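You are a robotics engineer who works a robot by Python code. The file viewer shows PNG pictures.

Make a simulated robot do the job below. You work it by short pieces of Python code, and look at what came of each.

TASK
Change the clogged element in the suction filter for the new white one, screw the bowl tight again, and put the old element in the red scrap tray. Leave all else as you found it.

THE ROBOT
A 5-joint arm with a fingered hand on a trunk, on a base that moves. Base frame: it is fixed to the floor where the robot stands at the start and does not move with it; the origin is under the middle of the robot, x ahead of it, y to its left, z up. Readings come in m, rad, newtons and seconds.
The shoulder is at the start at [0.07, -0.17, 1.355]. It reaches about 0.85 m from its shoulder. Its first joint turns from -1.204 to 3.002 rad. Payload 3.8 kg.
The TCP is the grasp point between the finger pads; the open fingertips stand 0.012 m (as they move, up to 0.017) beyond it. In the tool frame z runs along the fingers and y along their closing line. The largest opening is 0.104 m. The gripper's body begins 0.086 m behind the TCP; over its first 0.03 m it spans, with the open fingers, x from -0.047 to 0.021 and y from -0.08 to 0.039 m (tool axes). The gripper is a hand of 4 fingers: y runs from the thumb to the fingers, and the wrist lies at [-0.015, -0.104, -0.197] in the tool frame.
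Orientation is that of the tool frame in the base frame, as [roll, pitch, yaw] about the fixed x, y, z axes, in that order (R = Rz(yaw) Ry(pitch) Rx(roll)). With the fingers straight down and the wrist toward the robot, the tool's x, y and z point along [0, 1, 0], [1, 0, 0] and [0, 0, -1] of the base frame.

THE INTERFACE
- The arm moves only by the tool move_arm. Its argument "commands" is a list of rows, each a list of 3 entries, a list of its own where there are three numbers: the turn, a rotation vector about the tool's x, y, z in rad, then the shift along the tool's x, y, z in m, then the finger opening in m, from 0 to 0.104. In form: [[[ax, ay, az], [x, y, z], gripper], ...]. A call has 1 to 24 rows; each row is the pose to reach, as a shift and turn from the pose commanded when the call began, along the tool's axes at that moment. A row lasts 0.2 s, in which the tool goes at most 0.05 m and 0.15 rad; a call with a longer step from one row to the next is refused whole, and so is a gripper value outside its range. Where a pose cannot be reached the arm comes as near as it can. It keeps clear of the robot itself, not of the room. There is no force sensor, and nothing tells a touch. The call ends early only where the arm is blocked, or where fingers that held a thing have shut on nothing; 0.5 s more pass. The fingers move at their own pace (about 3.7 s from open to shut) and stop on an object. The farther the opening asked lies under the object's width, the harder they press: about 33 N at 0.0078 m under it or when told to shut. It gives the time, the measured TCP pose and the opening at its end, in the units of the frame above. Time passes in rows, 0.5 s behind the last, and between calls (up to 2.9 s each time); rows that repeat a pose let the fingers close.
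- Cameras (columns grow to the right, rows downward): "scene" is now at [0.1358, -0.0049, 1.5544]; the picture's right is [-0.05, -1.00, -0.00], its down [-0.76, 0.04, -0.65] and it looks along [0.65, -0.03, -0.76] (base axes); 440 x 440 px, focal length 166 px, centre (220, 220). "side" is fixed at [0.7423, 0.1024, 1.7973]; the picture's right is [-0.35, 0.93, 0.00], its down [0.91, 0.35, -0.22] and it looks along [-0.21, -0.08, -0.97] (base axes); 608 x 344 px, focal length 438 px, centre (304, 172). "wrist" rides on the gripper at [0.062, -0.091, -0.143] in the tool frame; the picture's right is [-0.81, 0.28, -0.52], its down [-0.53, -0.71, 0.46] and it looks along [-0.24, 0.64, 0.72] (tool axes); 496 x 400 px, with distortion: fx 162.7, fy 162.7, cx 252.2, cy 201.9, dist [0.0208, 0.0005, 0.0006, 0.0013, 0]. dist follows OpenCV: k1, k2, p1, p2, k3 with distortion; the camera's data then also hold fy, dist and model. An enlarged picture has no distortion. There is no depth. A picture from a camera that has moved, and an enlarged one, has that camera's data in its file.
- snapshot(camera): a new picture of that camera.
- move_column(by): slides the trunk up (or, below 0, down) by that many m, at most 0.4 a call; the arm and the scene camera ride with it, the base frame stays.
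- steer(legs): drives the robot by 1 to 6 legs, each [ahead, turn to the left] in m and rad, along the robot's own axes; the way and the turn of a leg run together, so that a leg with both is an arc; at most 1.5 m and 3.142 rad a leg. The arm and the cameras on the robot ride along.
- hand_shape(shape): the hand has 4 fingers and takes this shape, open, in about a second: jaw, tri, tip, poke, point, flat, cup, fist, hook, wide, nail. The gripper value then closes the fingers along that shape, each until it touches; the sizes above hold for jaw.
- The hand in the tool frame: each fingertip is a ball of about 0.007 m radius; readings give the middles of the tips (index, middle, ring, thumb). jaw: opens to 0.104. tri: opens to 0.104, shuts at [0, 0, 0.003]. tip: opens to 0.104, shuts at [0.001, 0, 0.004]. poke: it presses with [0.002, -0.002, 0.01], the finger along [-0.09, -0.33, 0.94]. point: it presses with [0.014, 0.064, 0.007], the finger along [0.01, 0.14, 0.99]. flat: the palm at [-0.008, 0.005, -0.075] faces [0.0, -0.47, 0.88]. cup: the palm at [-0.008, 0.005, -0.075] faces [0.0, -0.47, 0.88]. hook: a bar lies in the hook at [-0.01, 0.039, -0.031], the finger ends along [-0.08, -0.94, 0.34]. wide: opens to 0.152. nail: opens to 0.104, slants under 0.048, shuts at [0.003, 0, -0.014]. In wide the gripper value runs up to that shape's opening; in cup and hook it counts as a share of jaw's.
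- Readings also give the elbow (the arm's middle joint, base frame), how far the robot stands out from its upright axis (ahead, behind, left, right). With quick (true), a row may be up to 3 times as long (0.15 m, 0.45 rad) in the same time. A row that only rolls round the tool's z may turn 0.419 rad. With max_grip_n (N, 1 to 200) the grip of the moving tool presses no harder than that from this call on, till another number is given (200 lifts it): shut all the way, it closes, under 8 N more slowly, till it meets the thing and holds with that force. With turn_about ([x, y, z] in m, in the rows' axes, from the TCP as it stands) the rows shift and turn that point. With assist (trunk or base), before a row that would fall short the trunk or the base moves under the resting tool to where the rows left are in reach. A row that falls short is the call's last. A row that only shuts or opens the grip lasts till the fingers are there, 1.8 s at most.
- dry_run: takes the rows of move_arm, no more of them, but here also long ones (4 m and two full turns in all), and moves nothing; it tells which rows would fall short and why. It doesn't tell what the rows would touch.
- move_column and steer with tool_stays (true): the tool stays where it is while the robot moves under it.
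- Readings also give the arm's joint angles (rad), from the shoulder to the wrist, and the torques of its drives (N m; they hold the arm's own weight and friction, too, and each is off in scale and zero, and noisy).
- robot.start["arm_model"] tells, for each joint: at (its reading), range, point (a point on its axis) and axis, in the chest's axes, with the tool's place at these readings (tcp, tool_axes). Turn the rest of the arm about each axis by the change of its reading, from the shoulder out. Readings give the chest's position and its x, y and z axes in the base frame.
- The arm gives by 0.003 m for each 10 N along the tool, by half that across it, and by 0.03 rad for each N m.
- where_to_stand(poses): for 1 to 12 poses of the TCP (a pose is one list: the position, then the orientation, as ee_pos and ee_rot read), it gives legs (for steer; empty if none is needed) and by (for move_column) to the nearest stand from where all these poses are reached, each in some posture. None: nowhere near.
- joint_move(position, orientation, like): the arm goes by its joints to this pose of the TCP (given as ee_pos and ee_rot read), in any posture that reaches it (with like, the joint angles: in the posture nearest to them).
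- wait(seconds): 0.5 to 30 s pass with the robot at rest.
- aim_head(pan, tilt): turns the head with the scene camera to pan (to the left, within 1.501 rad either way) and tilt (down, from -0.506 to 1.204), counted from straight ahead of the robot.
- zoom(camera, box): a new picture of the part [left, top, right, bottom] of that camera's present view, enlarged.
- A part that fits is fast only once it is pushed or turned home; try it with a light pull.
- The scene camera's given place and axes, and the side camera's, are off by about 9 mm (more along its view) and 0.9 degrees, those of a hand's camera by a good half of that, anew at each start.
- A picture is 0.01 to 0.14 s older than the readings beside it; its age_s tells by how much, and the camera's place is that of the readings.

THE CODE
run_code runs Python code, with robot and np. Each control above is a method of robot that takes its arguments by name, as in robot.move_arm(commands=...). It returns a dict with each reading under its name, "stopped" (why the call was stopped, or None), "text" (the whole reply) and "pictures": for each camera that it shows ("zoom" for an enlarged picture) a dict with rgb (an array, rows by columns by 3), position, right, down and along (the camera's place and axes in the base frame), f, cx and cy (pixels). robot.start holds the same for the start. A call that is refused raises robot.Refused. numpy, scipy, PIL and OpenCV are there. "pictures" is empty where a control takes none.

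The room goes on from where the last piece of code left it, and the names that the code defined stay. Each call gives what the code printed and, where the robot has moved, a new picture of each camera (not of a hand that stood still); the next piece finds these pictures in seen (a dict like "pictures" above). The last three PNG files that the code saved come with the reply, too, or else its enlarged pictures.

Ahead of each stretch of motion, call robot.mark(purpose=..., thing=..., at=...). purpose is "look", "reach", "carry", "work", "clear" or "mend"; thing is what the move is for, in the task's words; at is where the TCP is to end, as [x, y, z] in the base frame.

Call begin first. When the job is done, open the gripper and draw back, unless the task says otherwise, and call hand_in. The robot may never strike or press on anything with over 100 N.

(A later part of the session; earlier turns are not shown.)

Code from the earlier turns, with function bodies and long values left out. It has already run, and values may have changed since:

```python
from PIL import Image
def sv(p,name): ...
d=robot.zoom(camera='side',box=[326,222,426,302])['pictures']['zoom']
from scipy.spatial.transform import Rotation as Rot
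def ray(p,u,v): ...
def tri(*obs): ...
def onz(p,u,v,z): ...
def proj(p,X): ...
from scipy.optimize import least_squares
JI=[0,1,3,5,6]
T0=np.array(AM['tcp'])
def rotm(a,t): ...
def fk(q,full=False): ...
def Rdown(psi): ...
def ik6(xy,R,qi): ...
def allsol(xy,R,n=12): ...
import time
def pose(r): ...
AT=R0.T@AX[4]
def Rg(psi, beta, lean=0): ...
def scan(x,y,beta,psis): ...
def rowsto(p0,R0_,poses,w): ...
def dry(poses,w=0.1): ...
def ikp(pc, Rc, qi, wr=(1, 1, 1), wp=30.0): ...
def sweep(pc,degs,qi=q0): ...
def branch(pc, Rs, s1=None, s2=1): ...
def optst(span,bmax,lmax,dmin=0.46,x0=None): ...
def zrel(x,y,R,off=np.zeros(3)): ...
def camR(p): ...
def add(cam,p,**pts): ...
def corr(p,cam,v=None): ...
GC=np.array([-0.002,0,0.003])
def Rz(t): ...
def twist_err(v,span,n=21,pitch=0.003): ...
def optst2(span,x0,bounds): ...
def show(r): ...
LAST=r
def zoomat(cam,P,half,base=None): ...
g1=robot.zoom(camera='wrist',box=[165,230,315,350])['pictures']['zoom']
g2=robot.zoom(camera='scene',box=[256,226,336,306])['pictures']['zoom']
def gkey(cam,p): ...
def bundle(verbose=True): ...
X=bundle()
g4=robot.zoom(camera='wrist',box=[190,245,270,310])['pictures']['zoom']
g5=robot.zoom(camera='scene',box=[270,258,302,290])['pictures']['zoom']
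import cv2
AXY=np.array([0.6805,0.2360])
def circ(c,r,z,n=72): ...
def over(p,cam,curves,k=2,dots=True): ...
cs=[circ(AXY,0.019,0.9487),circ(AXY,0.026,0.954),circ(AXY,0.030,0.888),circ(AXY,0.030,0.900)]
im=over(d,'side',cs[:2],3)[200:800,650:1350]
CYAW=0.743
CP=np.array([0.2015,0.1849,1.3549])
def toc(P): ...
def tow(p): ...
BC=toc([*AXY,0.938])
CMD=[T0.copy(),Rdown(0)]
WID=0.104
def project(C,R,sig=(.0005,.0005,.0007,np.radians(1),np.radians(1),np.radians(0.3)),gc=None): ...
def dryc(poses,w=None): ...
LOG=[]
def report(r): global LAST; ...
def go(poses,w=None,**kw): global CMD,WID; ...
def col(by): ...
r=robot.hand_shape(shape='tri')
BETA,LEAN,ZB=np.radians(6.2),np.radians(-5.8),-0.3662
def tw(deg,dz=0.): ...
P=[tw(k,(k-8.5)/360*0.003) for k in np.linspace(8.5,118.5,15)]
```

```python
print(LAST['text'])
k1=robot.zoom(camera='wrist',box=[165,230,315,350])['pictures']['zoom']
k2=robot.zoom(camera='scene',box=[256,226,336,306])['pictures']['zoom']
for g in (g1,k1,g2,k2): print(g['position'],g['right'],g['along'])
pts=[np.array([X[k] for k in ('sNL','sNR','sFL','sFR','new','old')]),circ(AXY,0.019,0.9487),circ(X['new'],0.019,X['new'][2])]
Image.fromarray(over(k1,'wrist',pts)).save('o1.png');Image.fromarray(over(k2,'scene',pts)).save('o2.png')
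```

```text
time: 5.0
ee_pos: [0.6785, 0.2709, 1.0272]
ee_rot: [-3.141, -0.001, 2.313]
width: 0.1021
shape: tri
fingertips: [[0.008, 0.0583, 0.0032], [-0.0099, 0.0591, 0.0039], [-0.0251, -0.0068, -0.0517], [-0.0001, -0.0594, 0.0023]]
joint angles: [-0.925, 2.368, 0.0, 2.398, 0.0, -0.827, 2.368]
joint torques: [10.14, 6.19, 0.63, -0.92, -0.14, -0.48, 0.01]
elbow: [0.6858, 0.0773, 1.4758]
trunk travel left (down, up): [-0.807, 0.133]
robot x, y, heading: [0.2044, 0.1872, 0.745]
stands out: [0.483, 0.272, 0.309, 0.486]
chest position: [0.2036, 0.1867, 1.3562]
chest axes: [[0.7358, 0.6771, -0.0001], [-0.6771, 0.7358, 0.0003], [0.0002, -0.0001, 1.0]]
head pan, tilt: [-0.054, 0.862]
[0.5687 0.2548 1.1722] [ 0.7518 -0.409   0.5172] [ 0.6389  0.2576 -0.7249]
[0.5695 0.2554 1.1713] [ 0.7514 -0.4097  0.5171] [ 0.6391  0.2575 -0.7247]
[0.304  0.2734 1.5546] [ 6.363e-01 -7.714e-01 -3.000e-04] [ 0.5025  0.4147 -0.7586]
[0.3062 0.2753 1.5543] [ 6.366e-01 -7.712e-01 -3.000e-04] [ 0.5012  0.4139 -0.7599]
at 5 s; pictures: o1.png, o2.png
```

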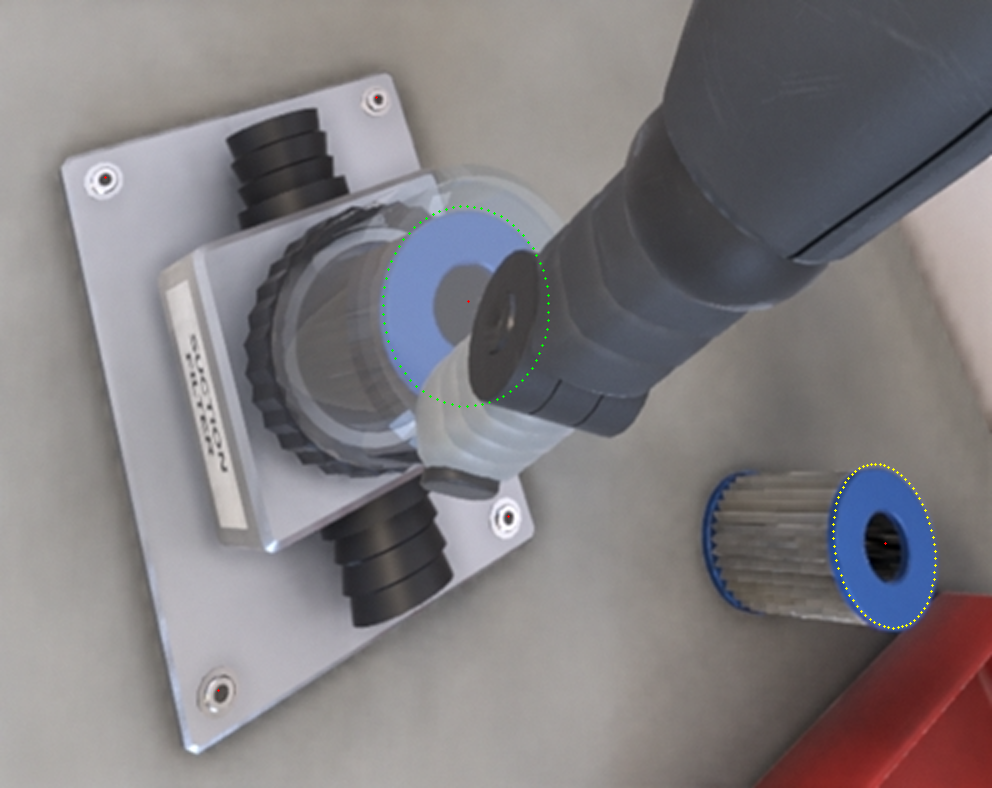

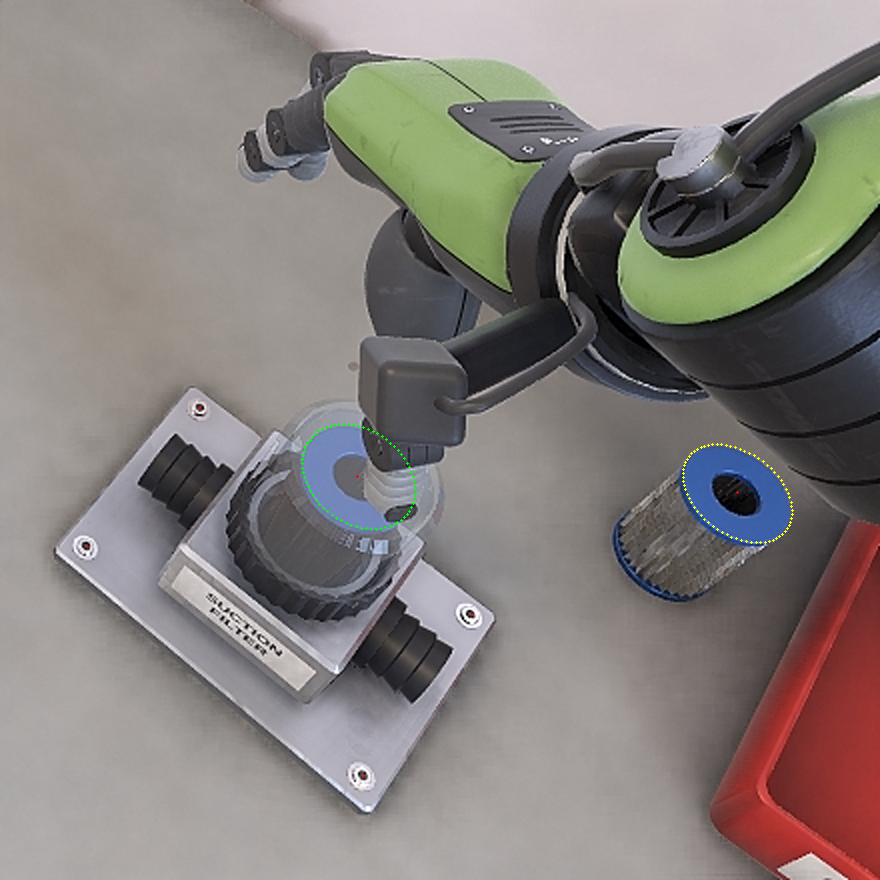

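```python
CYAW=0.7433;CP=np.array([0.2035,0.1868,1.3547]);GC=np.array([-0.001,0,0.003])
BC=toc([*AXY,0.938]);print(BC)
v,cm=optst2(110,[BC[0],BC[1],-0.37,0.1,0.11,-0.08],[(BC[0],BC[0]+1e-6),(BC[1],BC[1]+1e-6),(-0.5,-0.3),(-1,1),(0,0.21),(-0.12,0.12)])
print(v[:3].round(4),np.degrees(v[3:6]).round(1),v[6])
ZB,PS0,BETA,LEAN=v[2]+0.0002,np.degrees(v[3]),v[4],v[5]
def qof(p,R):
    q=np.r_[branch(p,R[None])[1][0],0.];q[4]=Rot.from_matrix(fk(q)[1].T@R).as_rotvec()@AT;return q
def ease(n): 
    t=np.arange(1,n+1)/n;return 0.5*t+0.5*(3*t*t-2*t**3)
def jpath(A,B,n):
    qa,qb=qof(*A),qof(*B);return [fk(qa+(qb-qa)*s) for s in ease(n)[:-1]]+[(B[0],B[1])]
path=jpath(CMD,tw(PS0)[:2],5)
for p,R in path: print(tow(p).round(3))
t=dryc(path);print(t)
if t.startswith('every'):
    r=go(path,np.linspace(0.1,0.08,5));print(r['fingertips'])
```

```text
[ 0.38448087 -0.28657303 -0.4167    ]
[ 0.3845 -0.2866 -0.3685] [ 8.   6.4 -5.7] 1.0032981480766374
[0.679 0.266 1.022]
[0.679 0.259 1.013]
[0.68  0.25  1.004]
[0.68  0.243 0.995]
[0.68  0.237 0.989]
every row is in reach
stop None t 6.5 C [0.6794 0.2366 0.9879] w 0.0768 chest [0.2036, 0.1865, 1.3562] vs [0.2035 0.1868 1.3547]
  err mm [-0.4  1.1  1.7] deg [ 0.02 -0.    0.03] q [-1.019, 2.314, 2.334, -0.775, 2.147] tq [9.62, 6.31, -0.74, -0.49, 0.05]
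[[0.0075, 0.0451, 0.005], [-0.0094, 0.0419, 0.0038], [-0.0253, -0.007, -0.0565], [0.0003, -0.0393, 0.0042]]
at 6 s; pictures: scene, wrist, side
```

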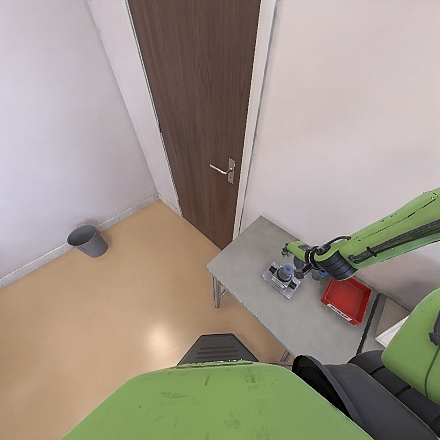

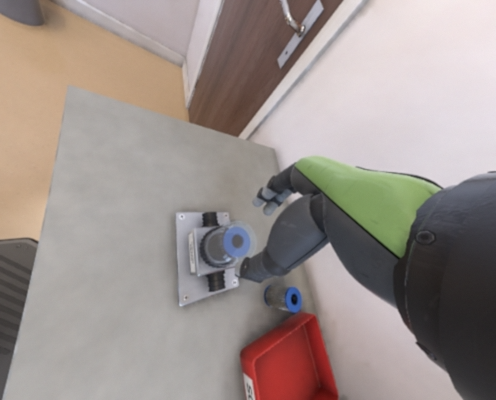

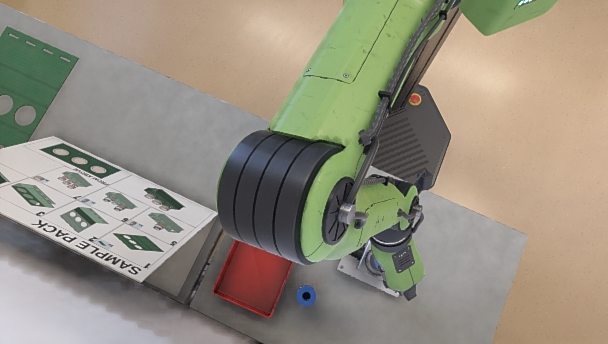

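```python
CP[2]=1.356
m1=robot.zoom(camera='wrist',box=[160,190,310,320])['pictures']['zoom']
r=col(-0.0495);print(r['fingertips'])
def look(extra=(),wb=[160,150,320,290],sb=[256,226,336,306],axis=True):
    w_=robot.zoom(camera='wrist',box=wb)['pictures']['zoom'];s_=robot.zoom(camera='scene',box=sb)['pictures']['zoom']
    p,R=pose(LAST);tp=np.array(LAST['fingertips'])@R.T+p
    pts=([np.r_[[X[k] for k in ('sNL','sNR','sFL','sFR')],tp],circ(AXY,0.019,0.9487)] if axis else [])+list(extra)
    Image.fromarray(over(w_,'wrist',pts)).save('o1.png');Image.fromarray(over(s_,'scene',pts)).save('o2.png');return w_,s_
m2,m3=look()
```

```text
stop None t 7.6 C [0.6788 0.2376 0.9373] w 0.0791 chest [0.2034, 0.1863, 1.3056] vs [0.2035 0.1868 1.3065]
  err mm [-0.2  2.3 -0.7] deg [-0.06  0.16  0.01] q [-1.023, 2.32, 2.332, -0.775, 2.154] tq [9.62, 6.09, -0.76, -0.51, 0.04]
[[0.0085, 0.0473, 0.004], [-0.009, 0.0466, 0.0036], [-0.0253, -0.0068, -0.0558], [0.0004, -0.047, 0.0028]]
at 8 s; pictures: scene, wrist, side, o1.png, o2.png
```

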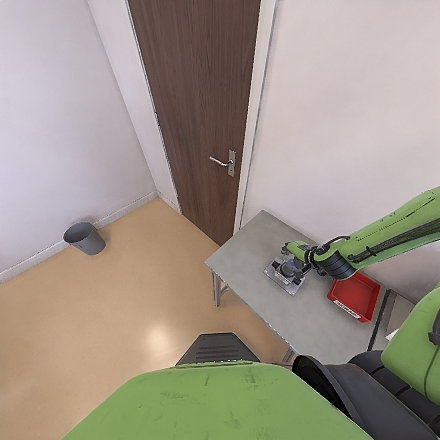

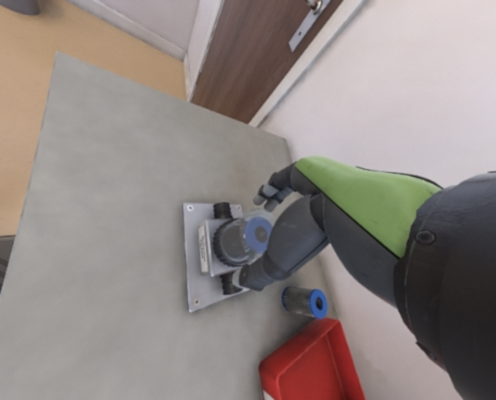

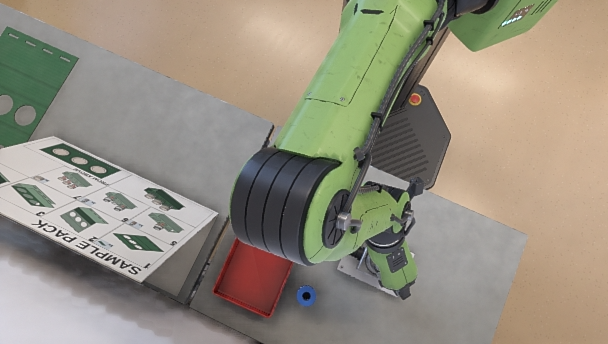

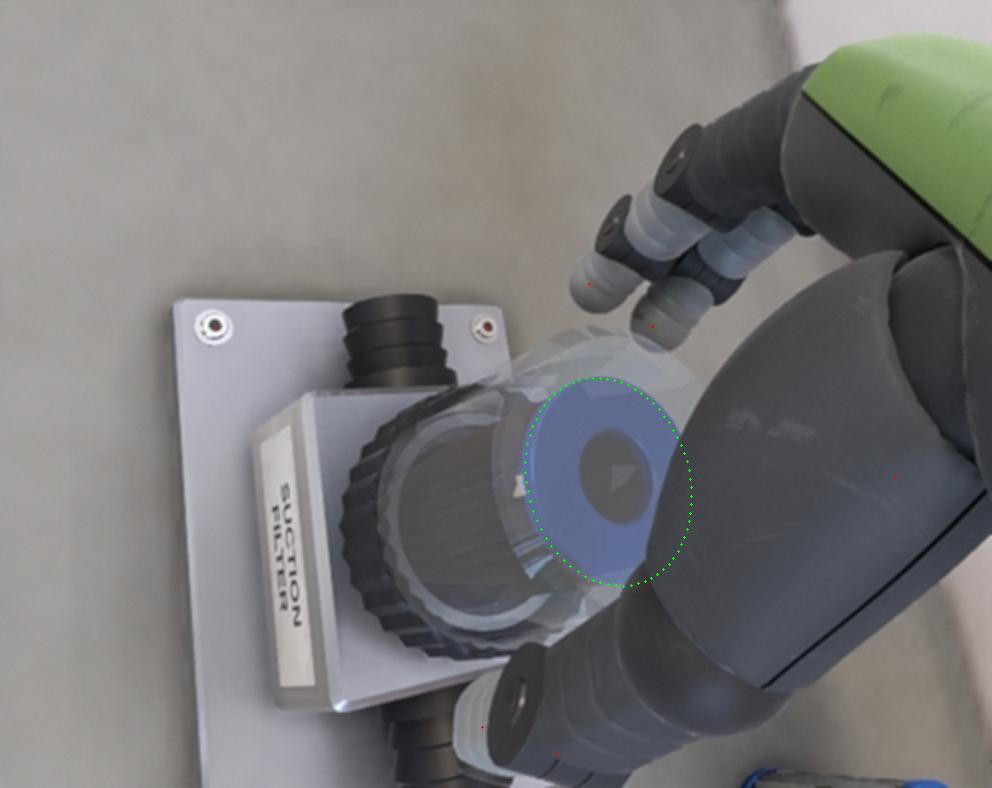

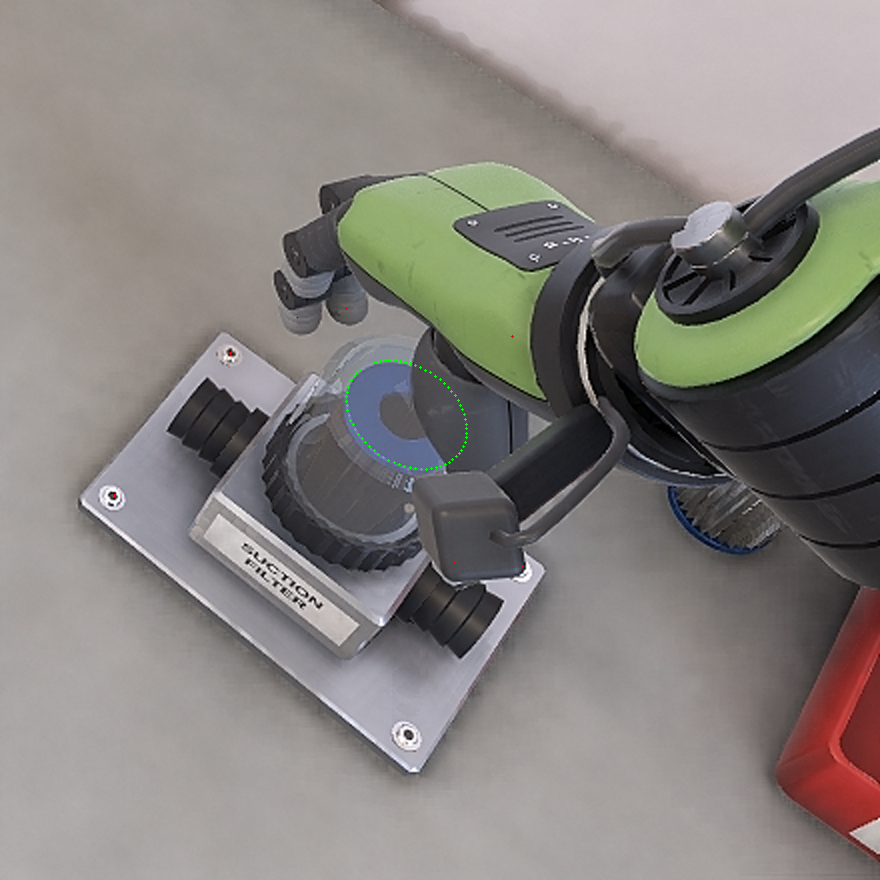

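```python
KEY='fingertips at the last pose, as now bent (base frame)'
def get_cmd(verbose=True):
    tp=np.array(LAST['fingertips']);A=[];B=[]
    for s in [(0.7,0.7003,0.7006),(-0.7,-0.7002,0.7004),(0.7005,-0.7,-0.7007),(-0.7008,0.7001,-0.7)]:
        o=np.array(robot.dry_run(commands=[[[0,0,0],list(s),WID]])[KEY]);A+=list(tp+s);B+=list(o)
    A=np.array(A);B=np.array(B);R=Rot.align_vectors(B-B.mean(0),A-A.mean(0))[0].as_matrix();p=B.mean(0)-R@A.mean(0)
    pc,Rc=toc(p),Rz(-CYAW)@R
    if verbose:
        pm,Rm=pose(LAST)
        print('cmd - mine mm',((pc-CMD[0])*1000).round(1),'deg',np.degrees(Rot.from_matrix(Rc@CMD[1].T).as_rotvec()).round(2),'| meas - cmd',((toc(pm)-pc)*1000).round(1),'fit',np.abs(A@R.T+p-B).max().round(4))
    return pc,Rc
t=time.time();pc,Rc=get_cmd();print(time.time()-t)
for r,cp,cR,ch in LOG:
    q=np.array(r['joint angles'])[JI];print(((fk(q)[0]-cp)*1000).round(1),((toc(r['ee_pos'])+CP-ch-cp)*1000).round(1))
```

```text
cmd - mine mm [-0.2  1.7 -0.9] deg [0.   0.07 0.04] | meas - cmd [0.  0.5 0.2] fit 0.0011
1.5071618556976318
[ 0.4  0.2 -0. ] [ 1.9  2.4 -1.3]
[-0.4  1.4  0.6] [-0.4  1.1  1.7]
[-0.5  1.4 -0.3] [-0.2  2.3 -0.7]
at 8 s; pictures: scene, wrist, side
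```

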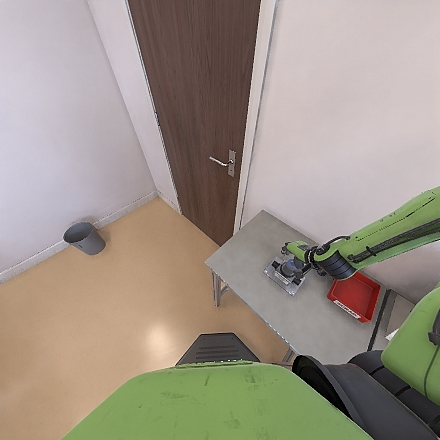

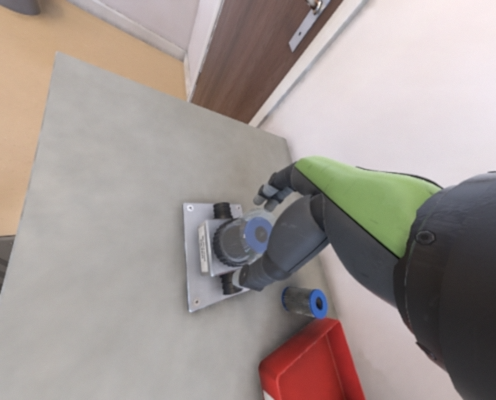

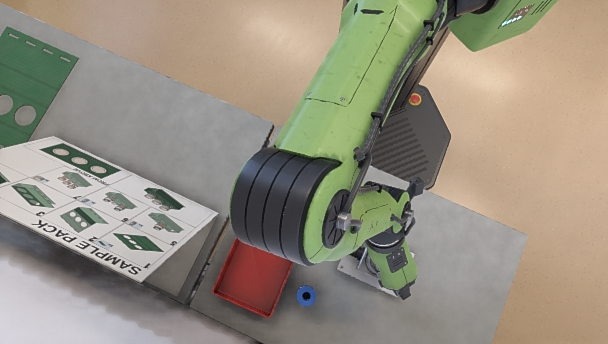

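```python
CP[2]=1.3056
def sync():
    global CMD
    CMD=list(get_cmd())
sync()
A_=tw(PS0)[:2]
r=go([A_,A_],[0.07,0.044]);print(r['fingertips'])
def tipinfo():
    p,R=pose(LAST);tp=np.array(LAST['fingertips'])@R.T+p
    for n_,t_ in zip('imrt',tp):
        if n_!='r': dv=t_[:2]-AXY;print('   ',n_,'rad %.4f ang %.1f z %.4f'%(np.hypot(*dv),np.degrees(np.arctan2(dv[1],dv[0])),t_[2]),end=';')
    print()
tipinfo()
n1,n2=look()
```

```text
cmd - mine mm [-0.2  1.7 -0. ] deg [0.   0.07 0.04] | meas - cmd [0.  0.5 0.2] fit 0.0011
stop None t 9.3 C [0.6807 0.2349 0.9369] w 0.0428 chest [0.2038, 0.1865, 1.3057] vs [0.2035 0.1868 1.3056]
  err mm [-0.6 -1.  -0.2] deg [ 0.08  0.   -0.03] q [-1.019, 2.306, 2.33, -0.773, 2.14] tq [10.67, 6.36, -1.01, -0.69, 0.01]
[[0.0104, 0.03, 0.0036], [-0.0082, 0.0297, 0.0032], [-0.0251, -0.0071, -0.0592], [0.0013, -0.0334, 0.0033]]
    i rad 0.0308 ang 69.7 z 0.9325;    m rad 0.0300 ang 34.3 z 0.9347;    t rad 0.0341 ang -132.4 z 0.9395;
at 9 s; pictures: scene, wrist, side, o1.png, o2.png
```

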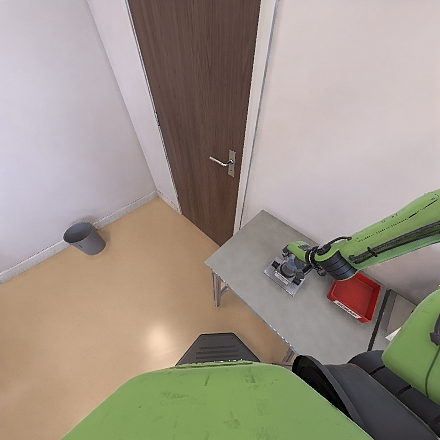

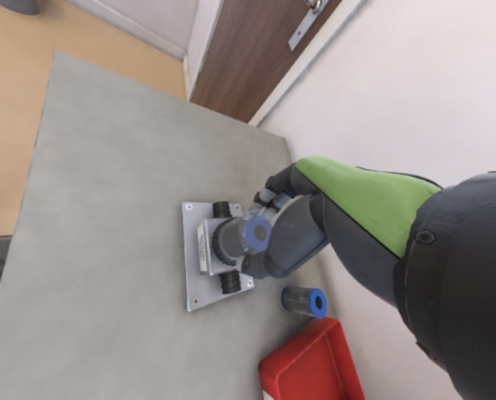

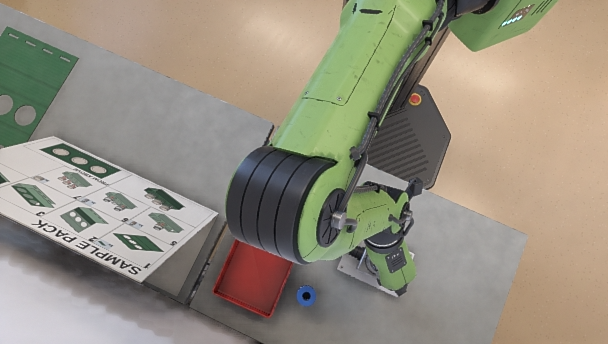

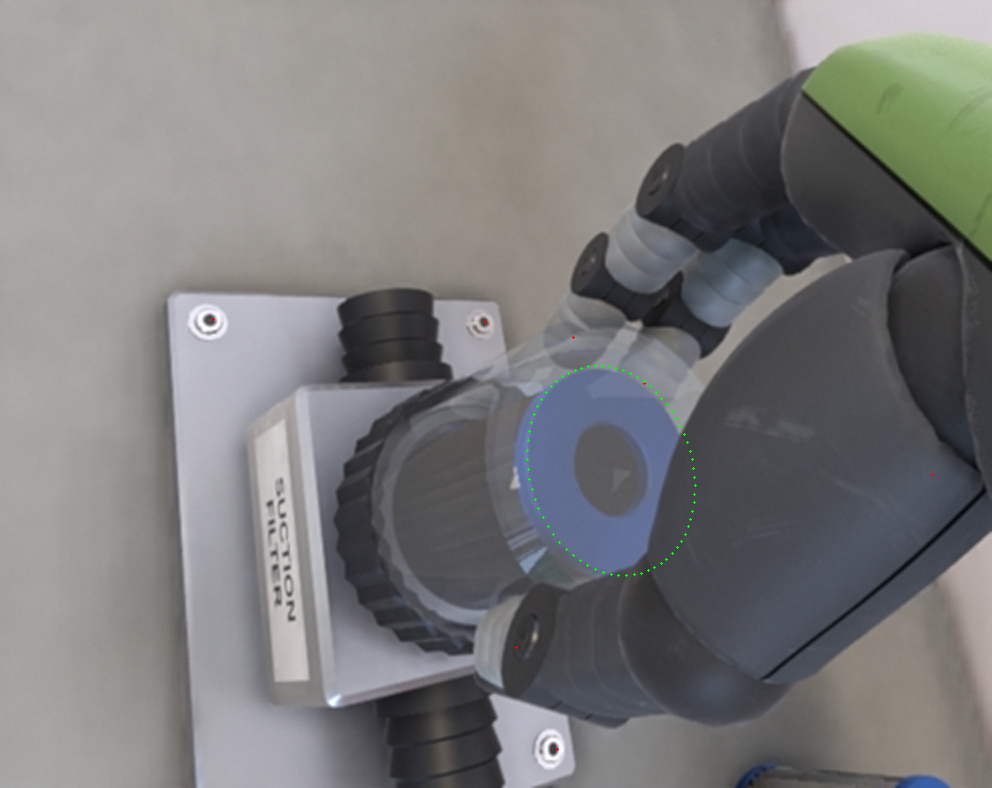

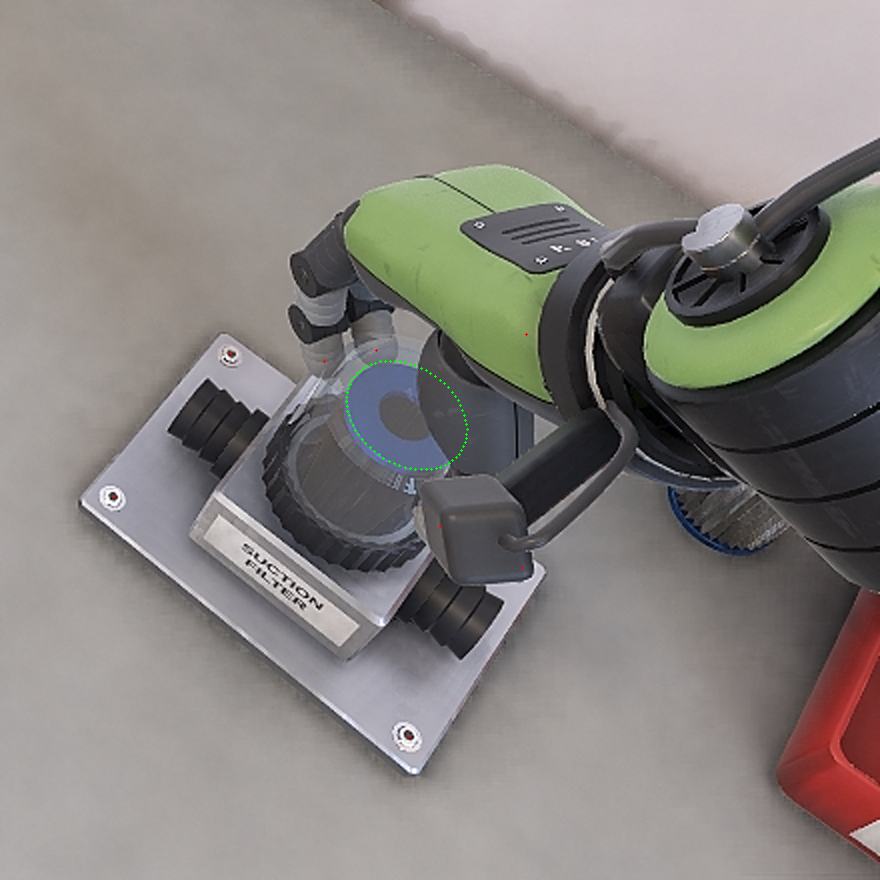

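```python
robot.mark(purpose='work',thing='bowl (unscrew)',at=[0.6805,0.236,0.940])
PITCH=0.003
def stroke(a0,a1,n,z0=0.,lead=0):
    ks=np.r_[[a0]*lead,np.linspace(a0,a1,n+1)[1:]]
    return [tw(k,z0+(k-PS0)/360*PITCH)[:2] for k in ks]
path=stroke(PS0,PS0+32,5,lead=1)
r=go(path,0.03);print(r['fingertips']);tipinfo()
n3,n4=look()
```

```text
stop None t 11.0 C [0.6785 0.2359 0.9373] w 0.0378 chest [0.204, 0.187, 1.3052] vs [0.2035 0.1868 1.3056]
  err mm [-1.5  1.3 -0.3] deg [ 0.59 -0.57  0.31] q [-0.918, 2.108, 2.213, -0.319, 1.475] tq [9.61, 7.42, -1.93, -0.54, -0.25]
[[0.0109, 0.0299, 0.0039], [-0.0081, 0.0315, 0.004], [-0.025, -0.0034, -0.0648], [-0.003, -0.0346, 0.003]]
    i rad 0.0323 ang 107.4 z 0.9323;    m rad 0.0314 ang 72.7 z 0.9338;    t rad 0.0347 ang -97.7 z 0.9410;
at 11 s; pictures: scene, wrist, side, o1.png, o2.png
```

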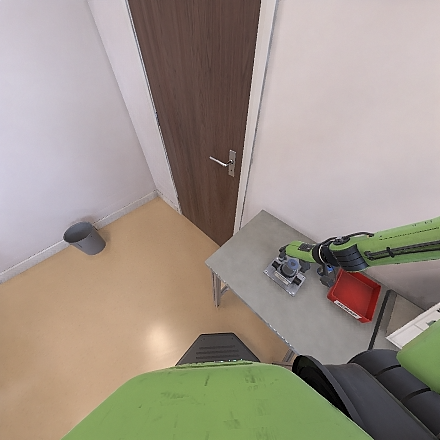

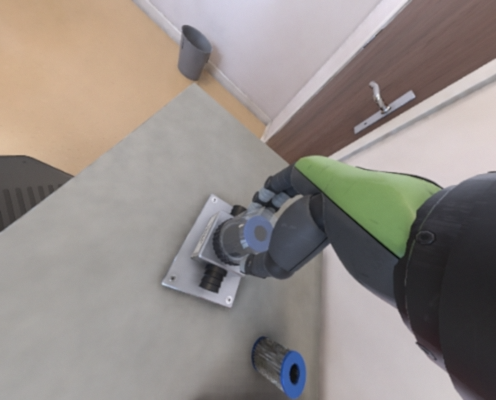

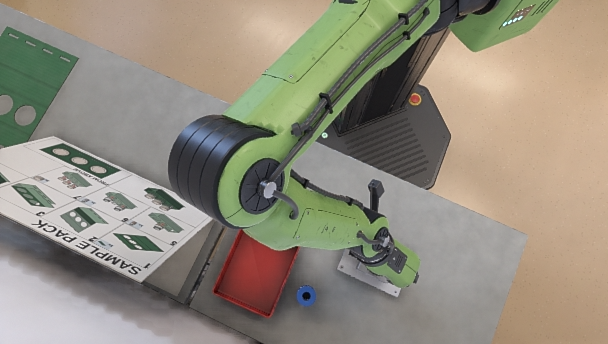

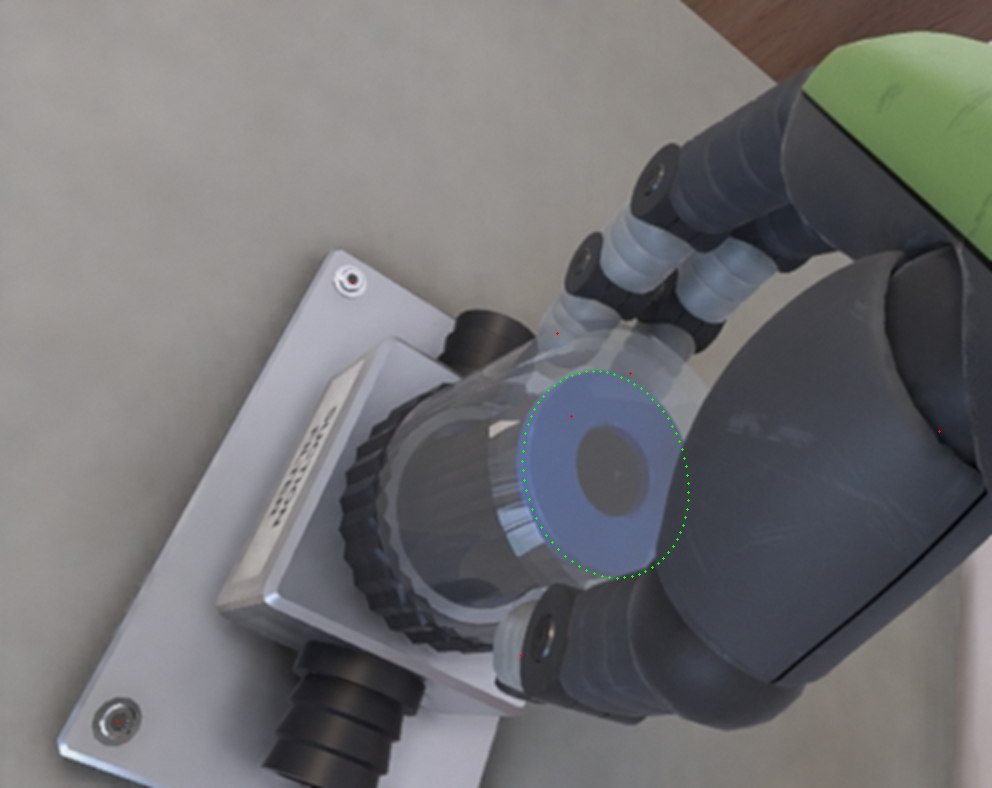

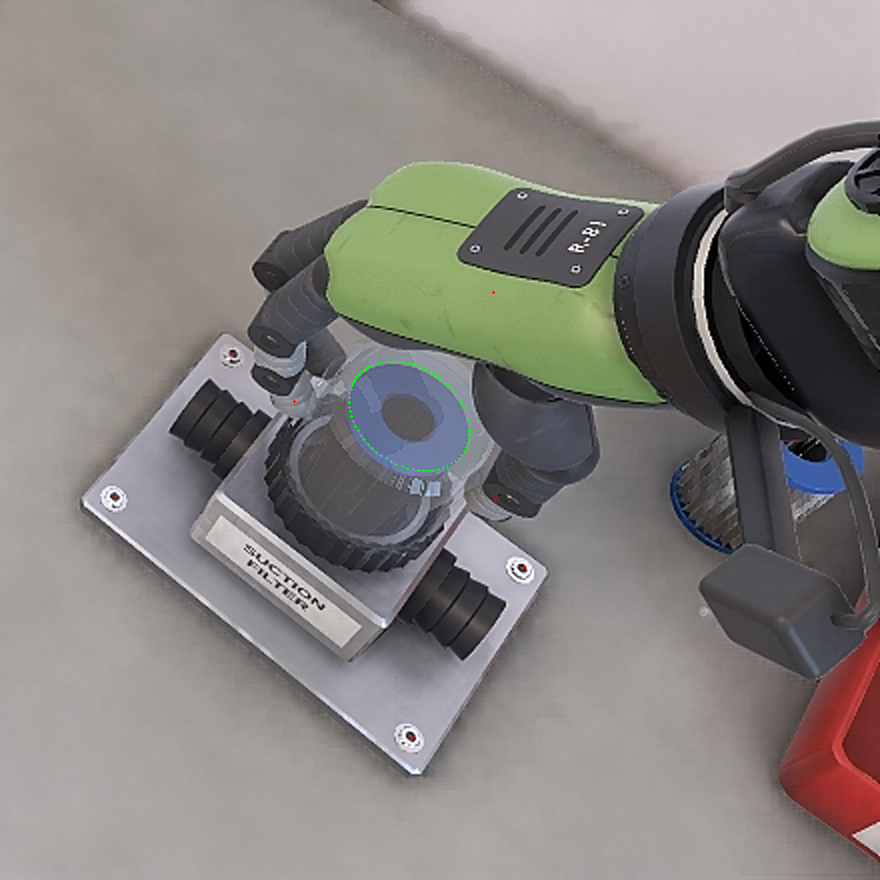

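```python
path=stroke(PS0+32,PS0+110,10)
r=go(path,0.035,max_grip_n=18);print(r['fingertips']);tipinfo()
n5,n6=look()
```

```text
stop None t 13.4 C [0.678  0.2356 0.9375] w 0.0442 chest [0.2016, 0.1878, 1.3039] vs [0.2035 0.1868 1.3056]
  err mm [-2.2  1.3 -0.5] deg [ 0.81 -0.01 -0.02] q [-1.044, 2.405, 1.829, 0.62, 0.475] tq [13.35, 5.8, -4.49, -0.19, 0.13]
[[0.0087, 0.0312, 0.0035], [-0.0081, 0.0328, 0.0054], [-0.025, -0.0034, -0.0648], [-0.0013, -0.0328, 0.0031]]
    i rad 0.0349 ang 178.0 z 0.9335;    m rad 0.0353 ang 150.0 z 0.9332;    t rad 0.0305 ang -22.0 z 0.9401;
at 13 s; pictures: scene, wrist, side, o1.png, o2.png
```

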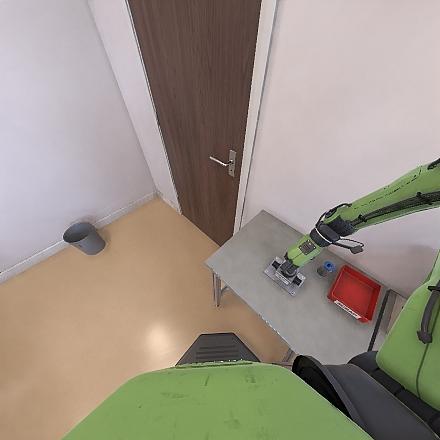

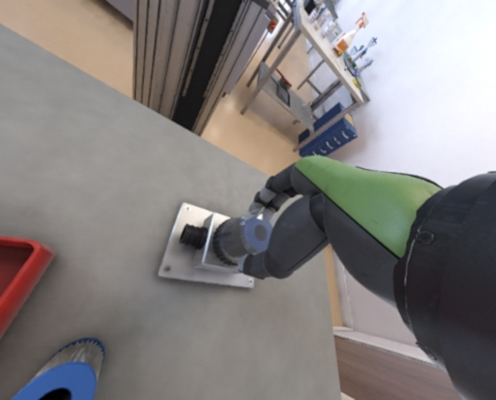

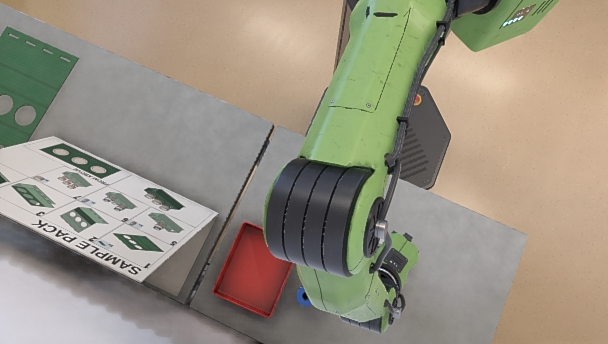

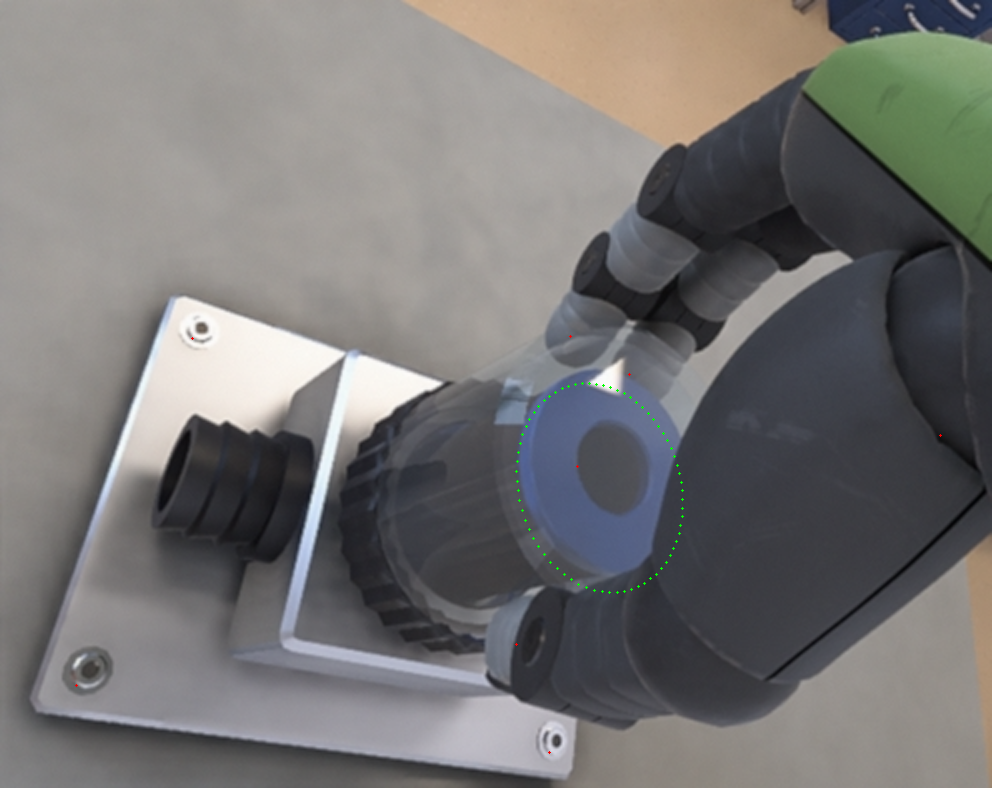

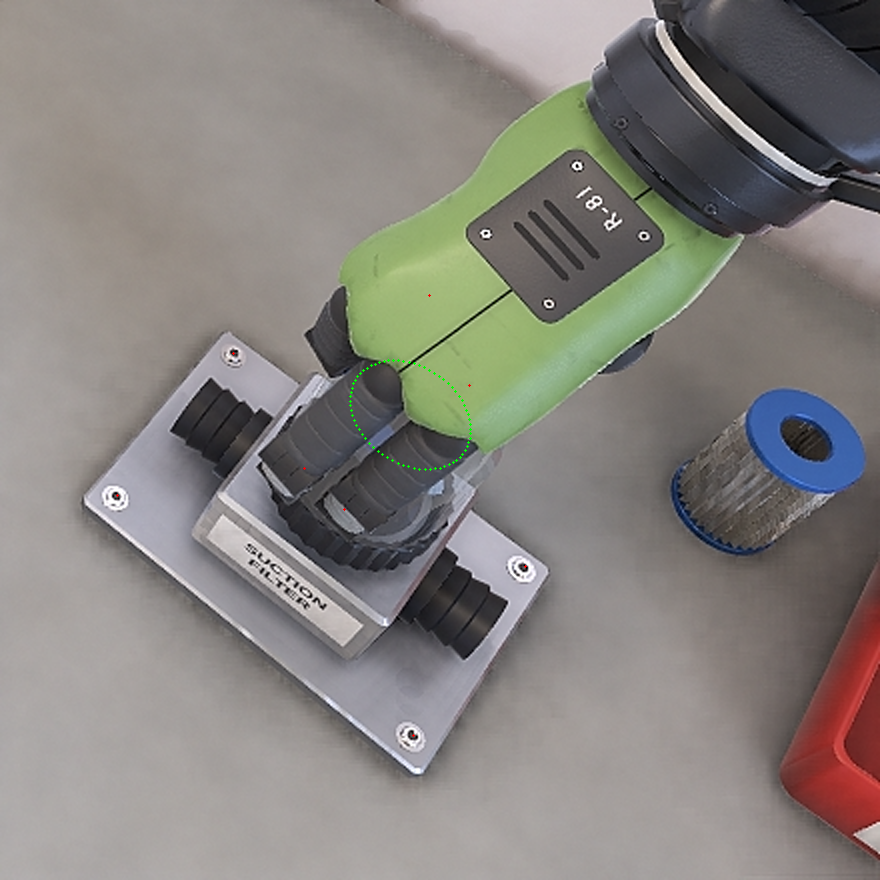

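```python
def add2(cam,p,**pts): add(cam,p,**{k:(u/2,v/2) for k,(u,v) in pts.items()})
add2('wrist',k1,sNL=(105,180),sFL=(378,100),sFR=(508,517),sNR=(220,692),new=(884,547),old=(467,304))
add2('scene',k2,sNL=(85,546),sFL=(199,408),sFR=(470,613),sNR=(363,775),new=(735,492))
add2('wrist',m2,sNL=(215,326),sFL=(487,327),old=(616,477))
add2('scene',m3,sNL=(112,496),sFL=(229,353),sNR=(408,735))
add2('wrist',n1,sNL=(209,320),sFL=(484,322),sFR=(553,748),old=(611,470))
add2('wrist',n3,sNL=(351,279),sNR=(118,720),old=(612,471))
add2('scene',n4,sNL=(115,496),sFL=(232,355),sNR=(411,737),sFR=(522,567),old=(407,418))
add2('wrist',n5,sNR=(201,328),sFR=(91,668),sFL=(556,740),old=(613,467))
add2('scene',n6,sNL=(116,496),sFL=(233,354),sNR=(412,735),sFR=(523,567),new=(806,439))
X=bundle()
print('screw centre',np.mean([X[k] for k in ('sNL','sNR','sFL','sFR')],0))
T_=[]
for r,_,_,_ in LOG[-3:]:
    p,R=pose(r);T_.append((np.array(r['fingertips'])@R.T+p)[[0,1,3],:2])
s=least_squares(lambda v:np.concatenate([np.linalg.norm(t_-v[:2],axis=1)-v[[2,2,3]] for t_ in T_]),[*AXY,0.033,0.033]);print(s.x,s.fun.round(4))
get_cmd()
```

```text
bFR [0.7082 0.2009 0.8885] [0.0013 0.0012 0.0021]
bNL [0.6481 0.2699 0.8893] [0.0012 0.0013 0.0021]
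bNR [0.6432 0.2049 0.8893] [0.0012 0.0012 0.0021]
new [0.7923 0.122  0.903 ] [0.0008 0.0007 0.0014]
old [0.6784 0.2358 0.9508] [0.0005 0.0004 0.0012]
sFL [0.7234 0.293  0.8522] [0.0006 0.0005 0.0015]
sFR [0.7146 0.1723 0.8526] [0.0006 0.0005 0.0015]
sNL [0.6426 0.299  0.8524] [0.0005 0.0005 0.0015]
sNR [0.6333 0.1783 0.8522] [0.0005 0.0005 0.0014]
tFL [0.8575 0.0688 0.8828] [0.0021 0.0014 0.0033]
tFR [ 0.8528 -0.0575  0.882 ] [0.0022 0.0018 0.0034]
tNL [0.703  0.0737 0.8823] [0.0015 0.0012 0.0022]
tNR [ 0.6976 -0.0523  0.8801] [0.0018 0.0017 0.0032]
{'scene': [0.0047, -0.0032, -0.0014, -0.0168, -0.0002, -0.0093], 'side': [0.0013, 0.0023, 0.0067, -0.007, -0.0041, 0.0087], 'wrist': [-0.0007, -0.001, 0.0016, -0.0022, -0.0034, 0.0037]} stand [0.0024 0.0028 0.0013]
[('wrist', 'sNR', 2.4), ('wrist', 'sNL', 2.9)] cost 36.23824407932463
screw centre [0.6784946  0.23563388 0.85238627]
[0.67809931 0.23469651 0.03308546 0.03232881] [-0.0002 -0.0004 -0.0008 -0.0002  0.0003  0.0009 -0.0005  0.0009 -0.    ]
cmd - mine mm [-0.  -0.5  0. ] deg [ 0.01 -0.01 -0.  ] | meas - cmd [-2.2  1.8 -0.5] fit 0.0008
at 13 s; pictures: scene, wrist, side
```

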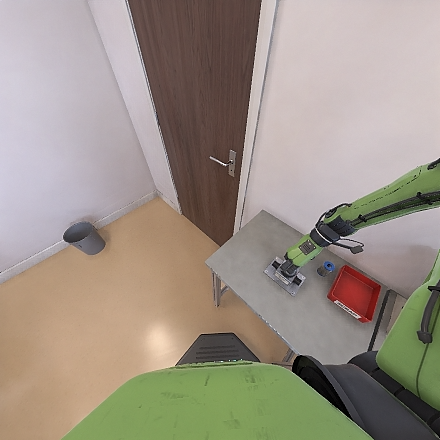

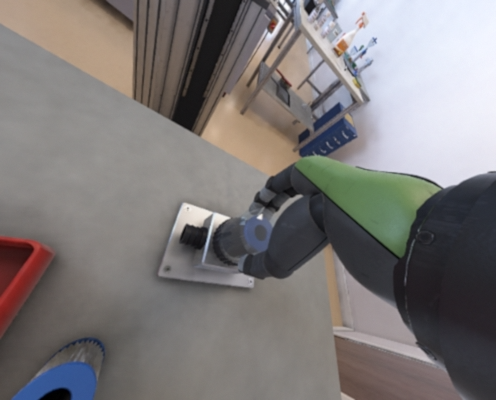

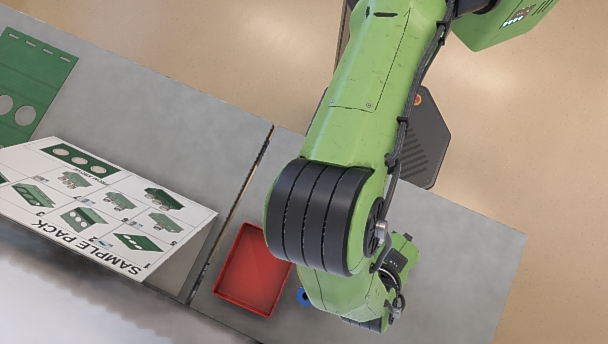

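```python
AXY=np.array([0.6784,0.2355]);GC=np.array([0.0,0,0.003]);ZOLD=0.9508
BC=toc([*AXY,0.938]);print(BC)
v,cm=optst2(110,[BC[0],BC[1],-0.37,0.1,0.11,-0.08],[(BC[0],BC[0]+1e-6),(BC[1],BC[1]+1e-6),(-0.5,-0.3),(-1,1),(0,0.21),(-0.12,0.12)])
print(v[:3].round(4),np.degrees(v[3:6]).round(1),v[6])
ZB,PS0,BETA,LEAN=v[2]+0.0002,np.degrees(v[3]),v[4],v[5]
def look(extra=(),wb=[160,150,320,290],sb=[256,226,336,306],axis=True):
    w_=robot.zoom(camera='wrist',box=wb)['pictures']['zoom'];s_=robot.zoom(camera='scene',box=sb)['pictures']['zoom']
    p,R=pose(LAST);tp=np.array(LAST['fingertips'])@R.T+p
    pts=([np.r_[[X[k] for k in ('sNL','sNR','sFL','sFR')],tp],circ(AXY,0.019,ZOLD)] if axis else [])+list(extra)
    Image.fromarray(over(w_,'wrist',pts)).save('o1.png');Image.fromarray(over(s_,'scene',pts)).save('o2.png');return w_,s_
path=[tuple(CMD)]+stroke(PS0+110,PS0,14)
r=go(path,[0.062]+[0.072]*14)
WB=[200,205,280,275]
ref1=robot.zoom(camera='wrist',box=WB)['pictures']['zoom']
r=go([tuple(CMD)],0.035,max_grip_n=18);print(r['fingertips']);tipinfo()
n7,n8=look()
```

```text
[ 0.38259641 -0.28552003 -0.3676    ]
[ 0.3826 -0.2855 -0.3692] [ 8.3  6.5 -5.9] 1.0018153828676732
stop None t 17.5 C [0.6792 0.2359 0.9364] w 0.0735 chest [0.2038, 0.187, 1.3038] vs [0.2035 0.1868 1.3056]
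  err mm [ 0.8 -0.2 -0.1] deg [ 0.08 -0.24 -0.09] q [-1.018, 2.304, 2.335, -0.778, 2.131] tq [9.53, 5.66, -0.49, -0.44, 0.01]
stop None t 18.8 C [0.6794 0.2356 0.9363] w 0.0488 chest [0.2042, 0.1871, 1.3037] vs [0.2035 0.1868 1.3056]
  err mm [ 0.8 -0.6 -0.2] deg [ 0.12 -0.12  0.19] q [-1.018, 2.3, 2.335, -0.777, 2.124] tq [11.0, 5.54, -0.78, -0.5, 0.03]
[[0.0088, 0.0308, 0.0042], [-0.0089, 0.0313, 0.0041], [-0.0244, -0.0068, -0.0604], [0.0003, -0.0342, 0.0022]]
    i rad 0.0322 ang 64.7 z 0.9314;    m rad 0.0333 ang 33.6 z 0.9332;    t rad 0.0333 ang -129.1 z 0.9402;
at 19 s; pictures: scene, wrist, side, o1.png, o2.png
```

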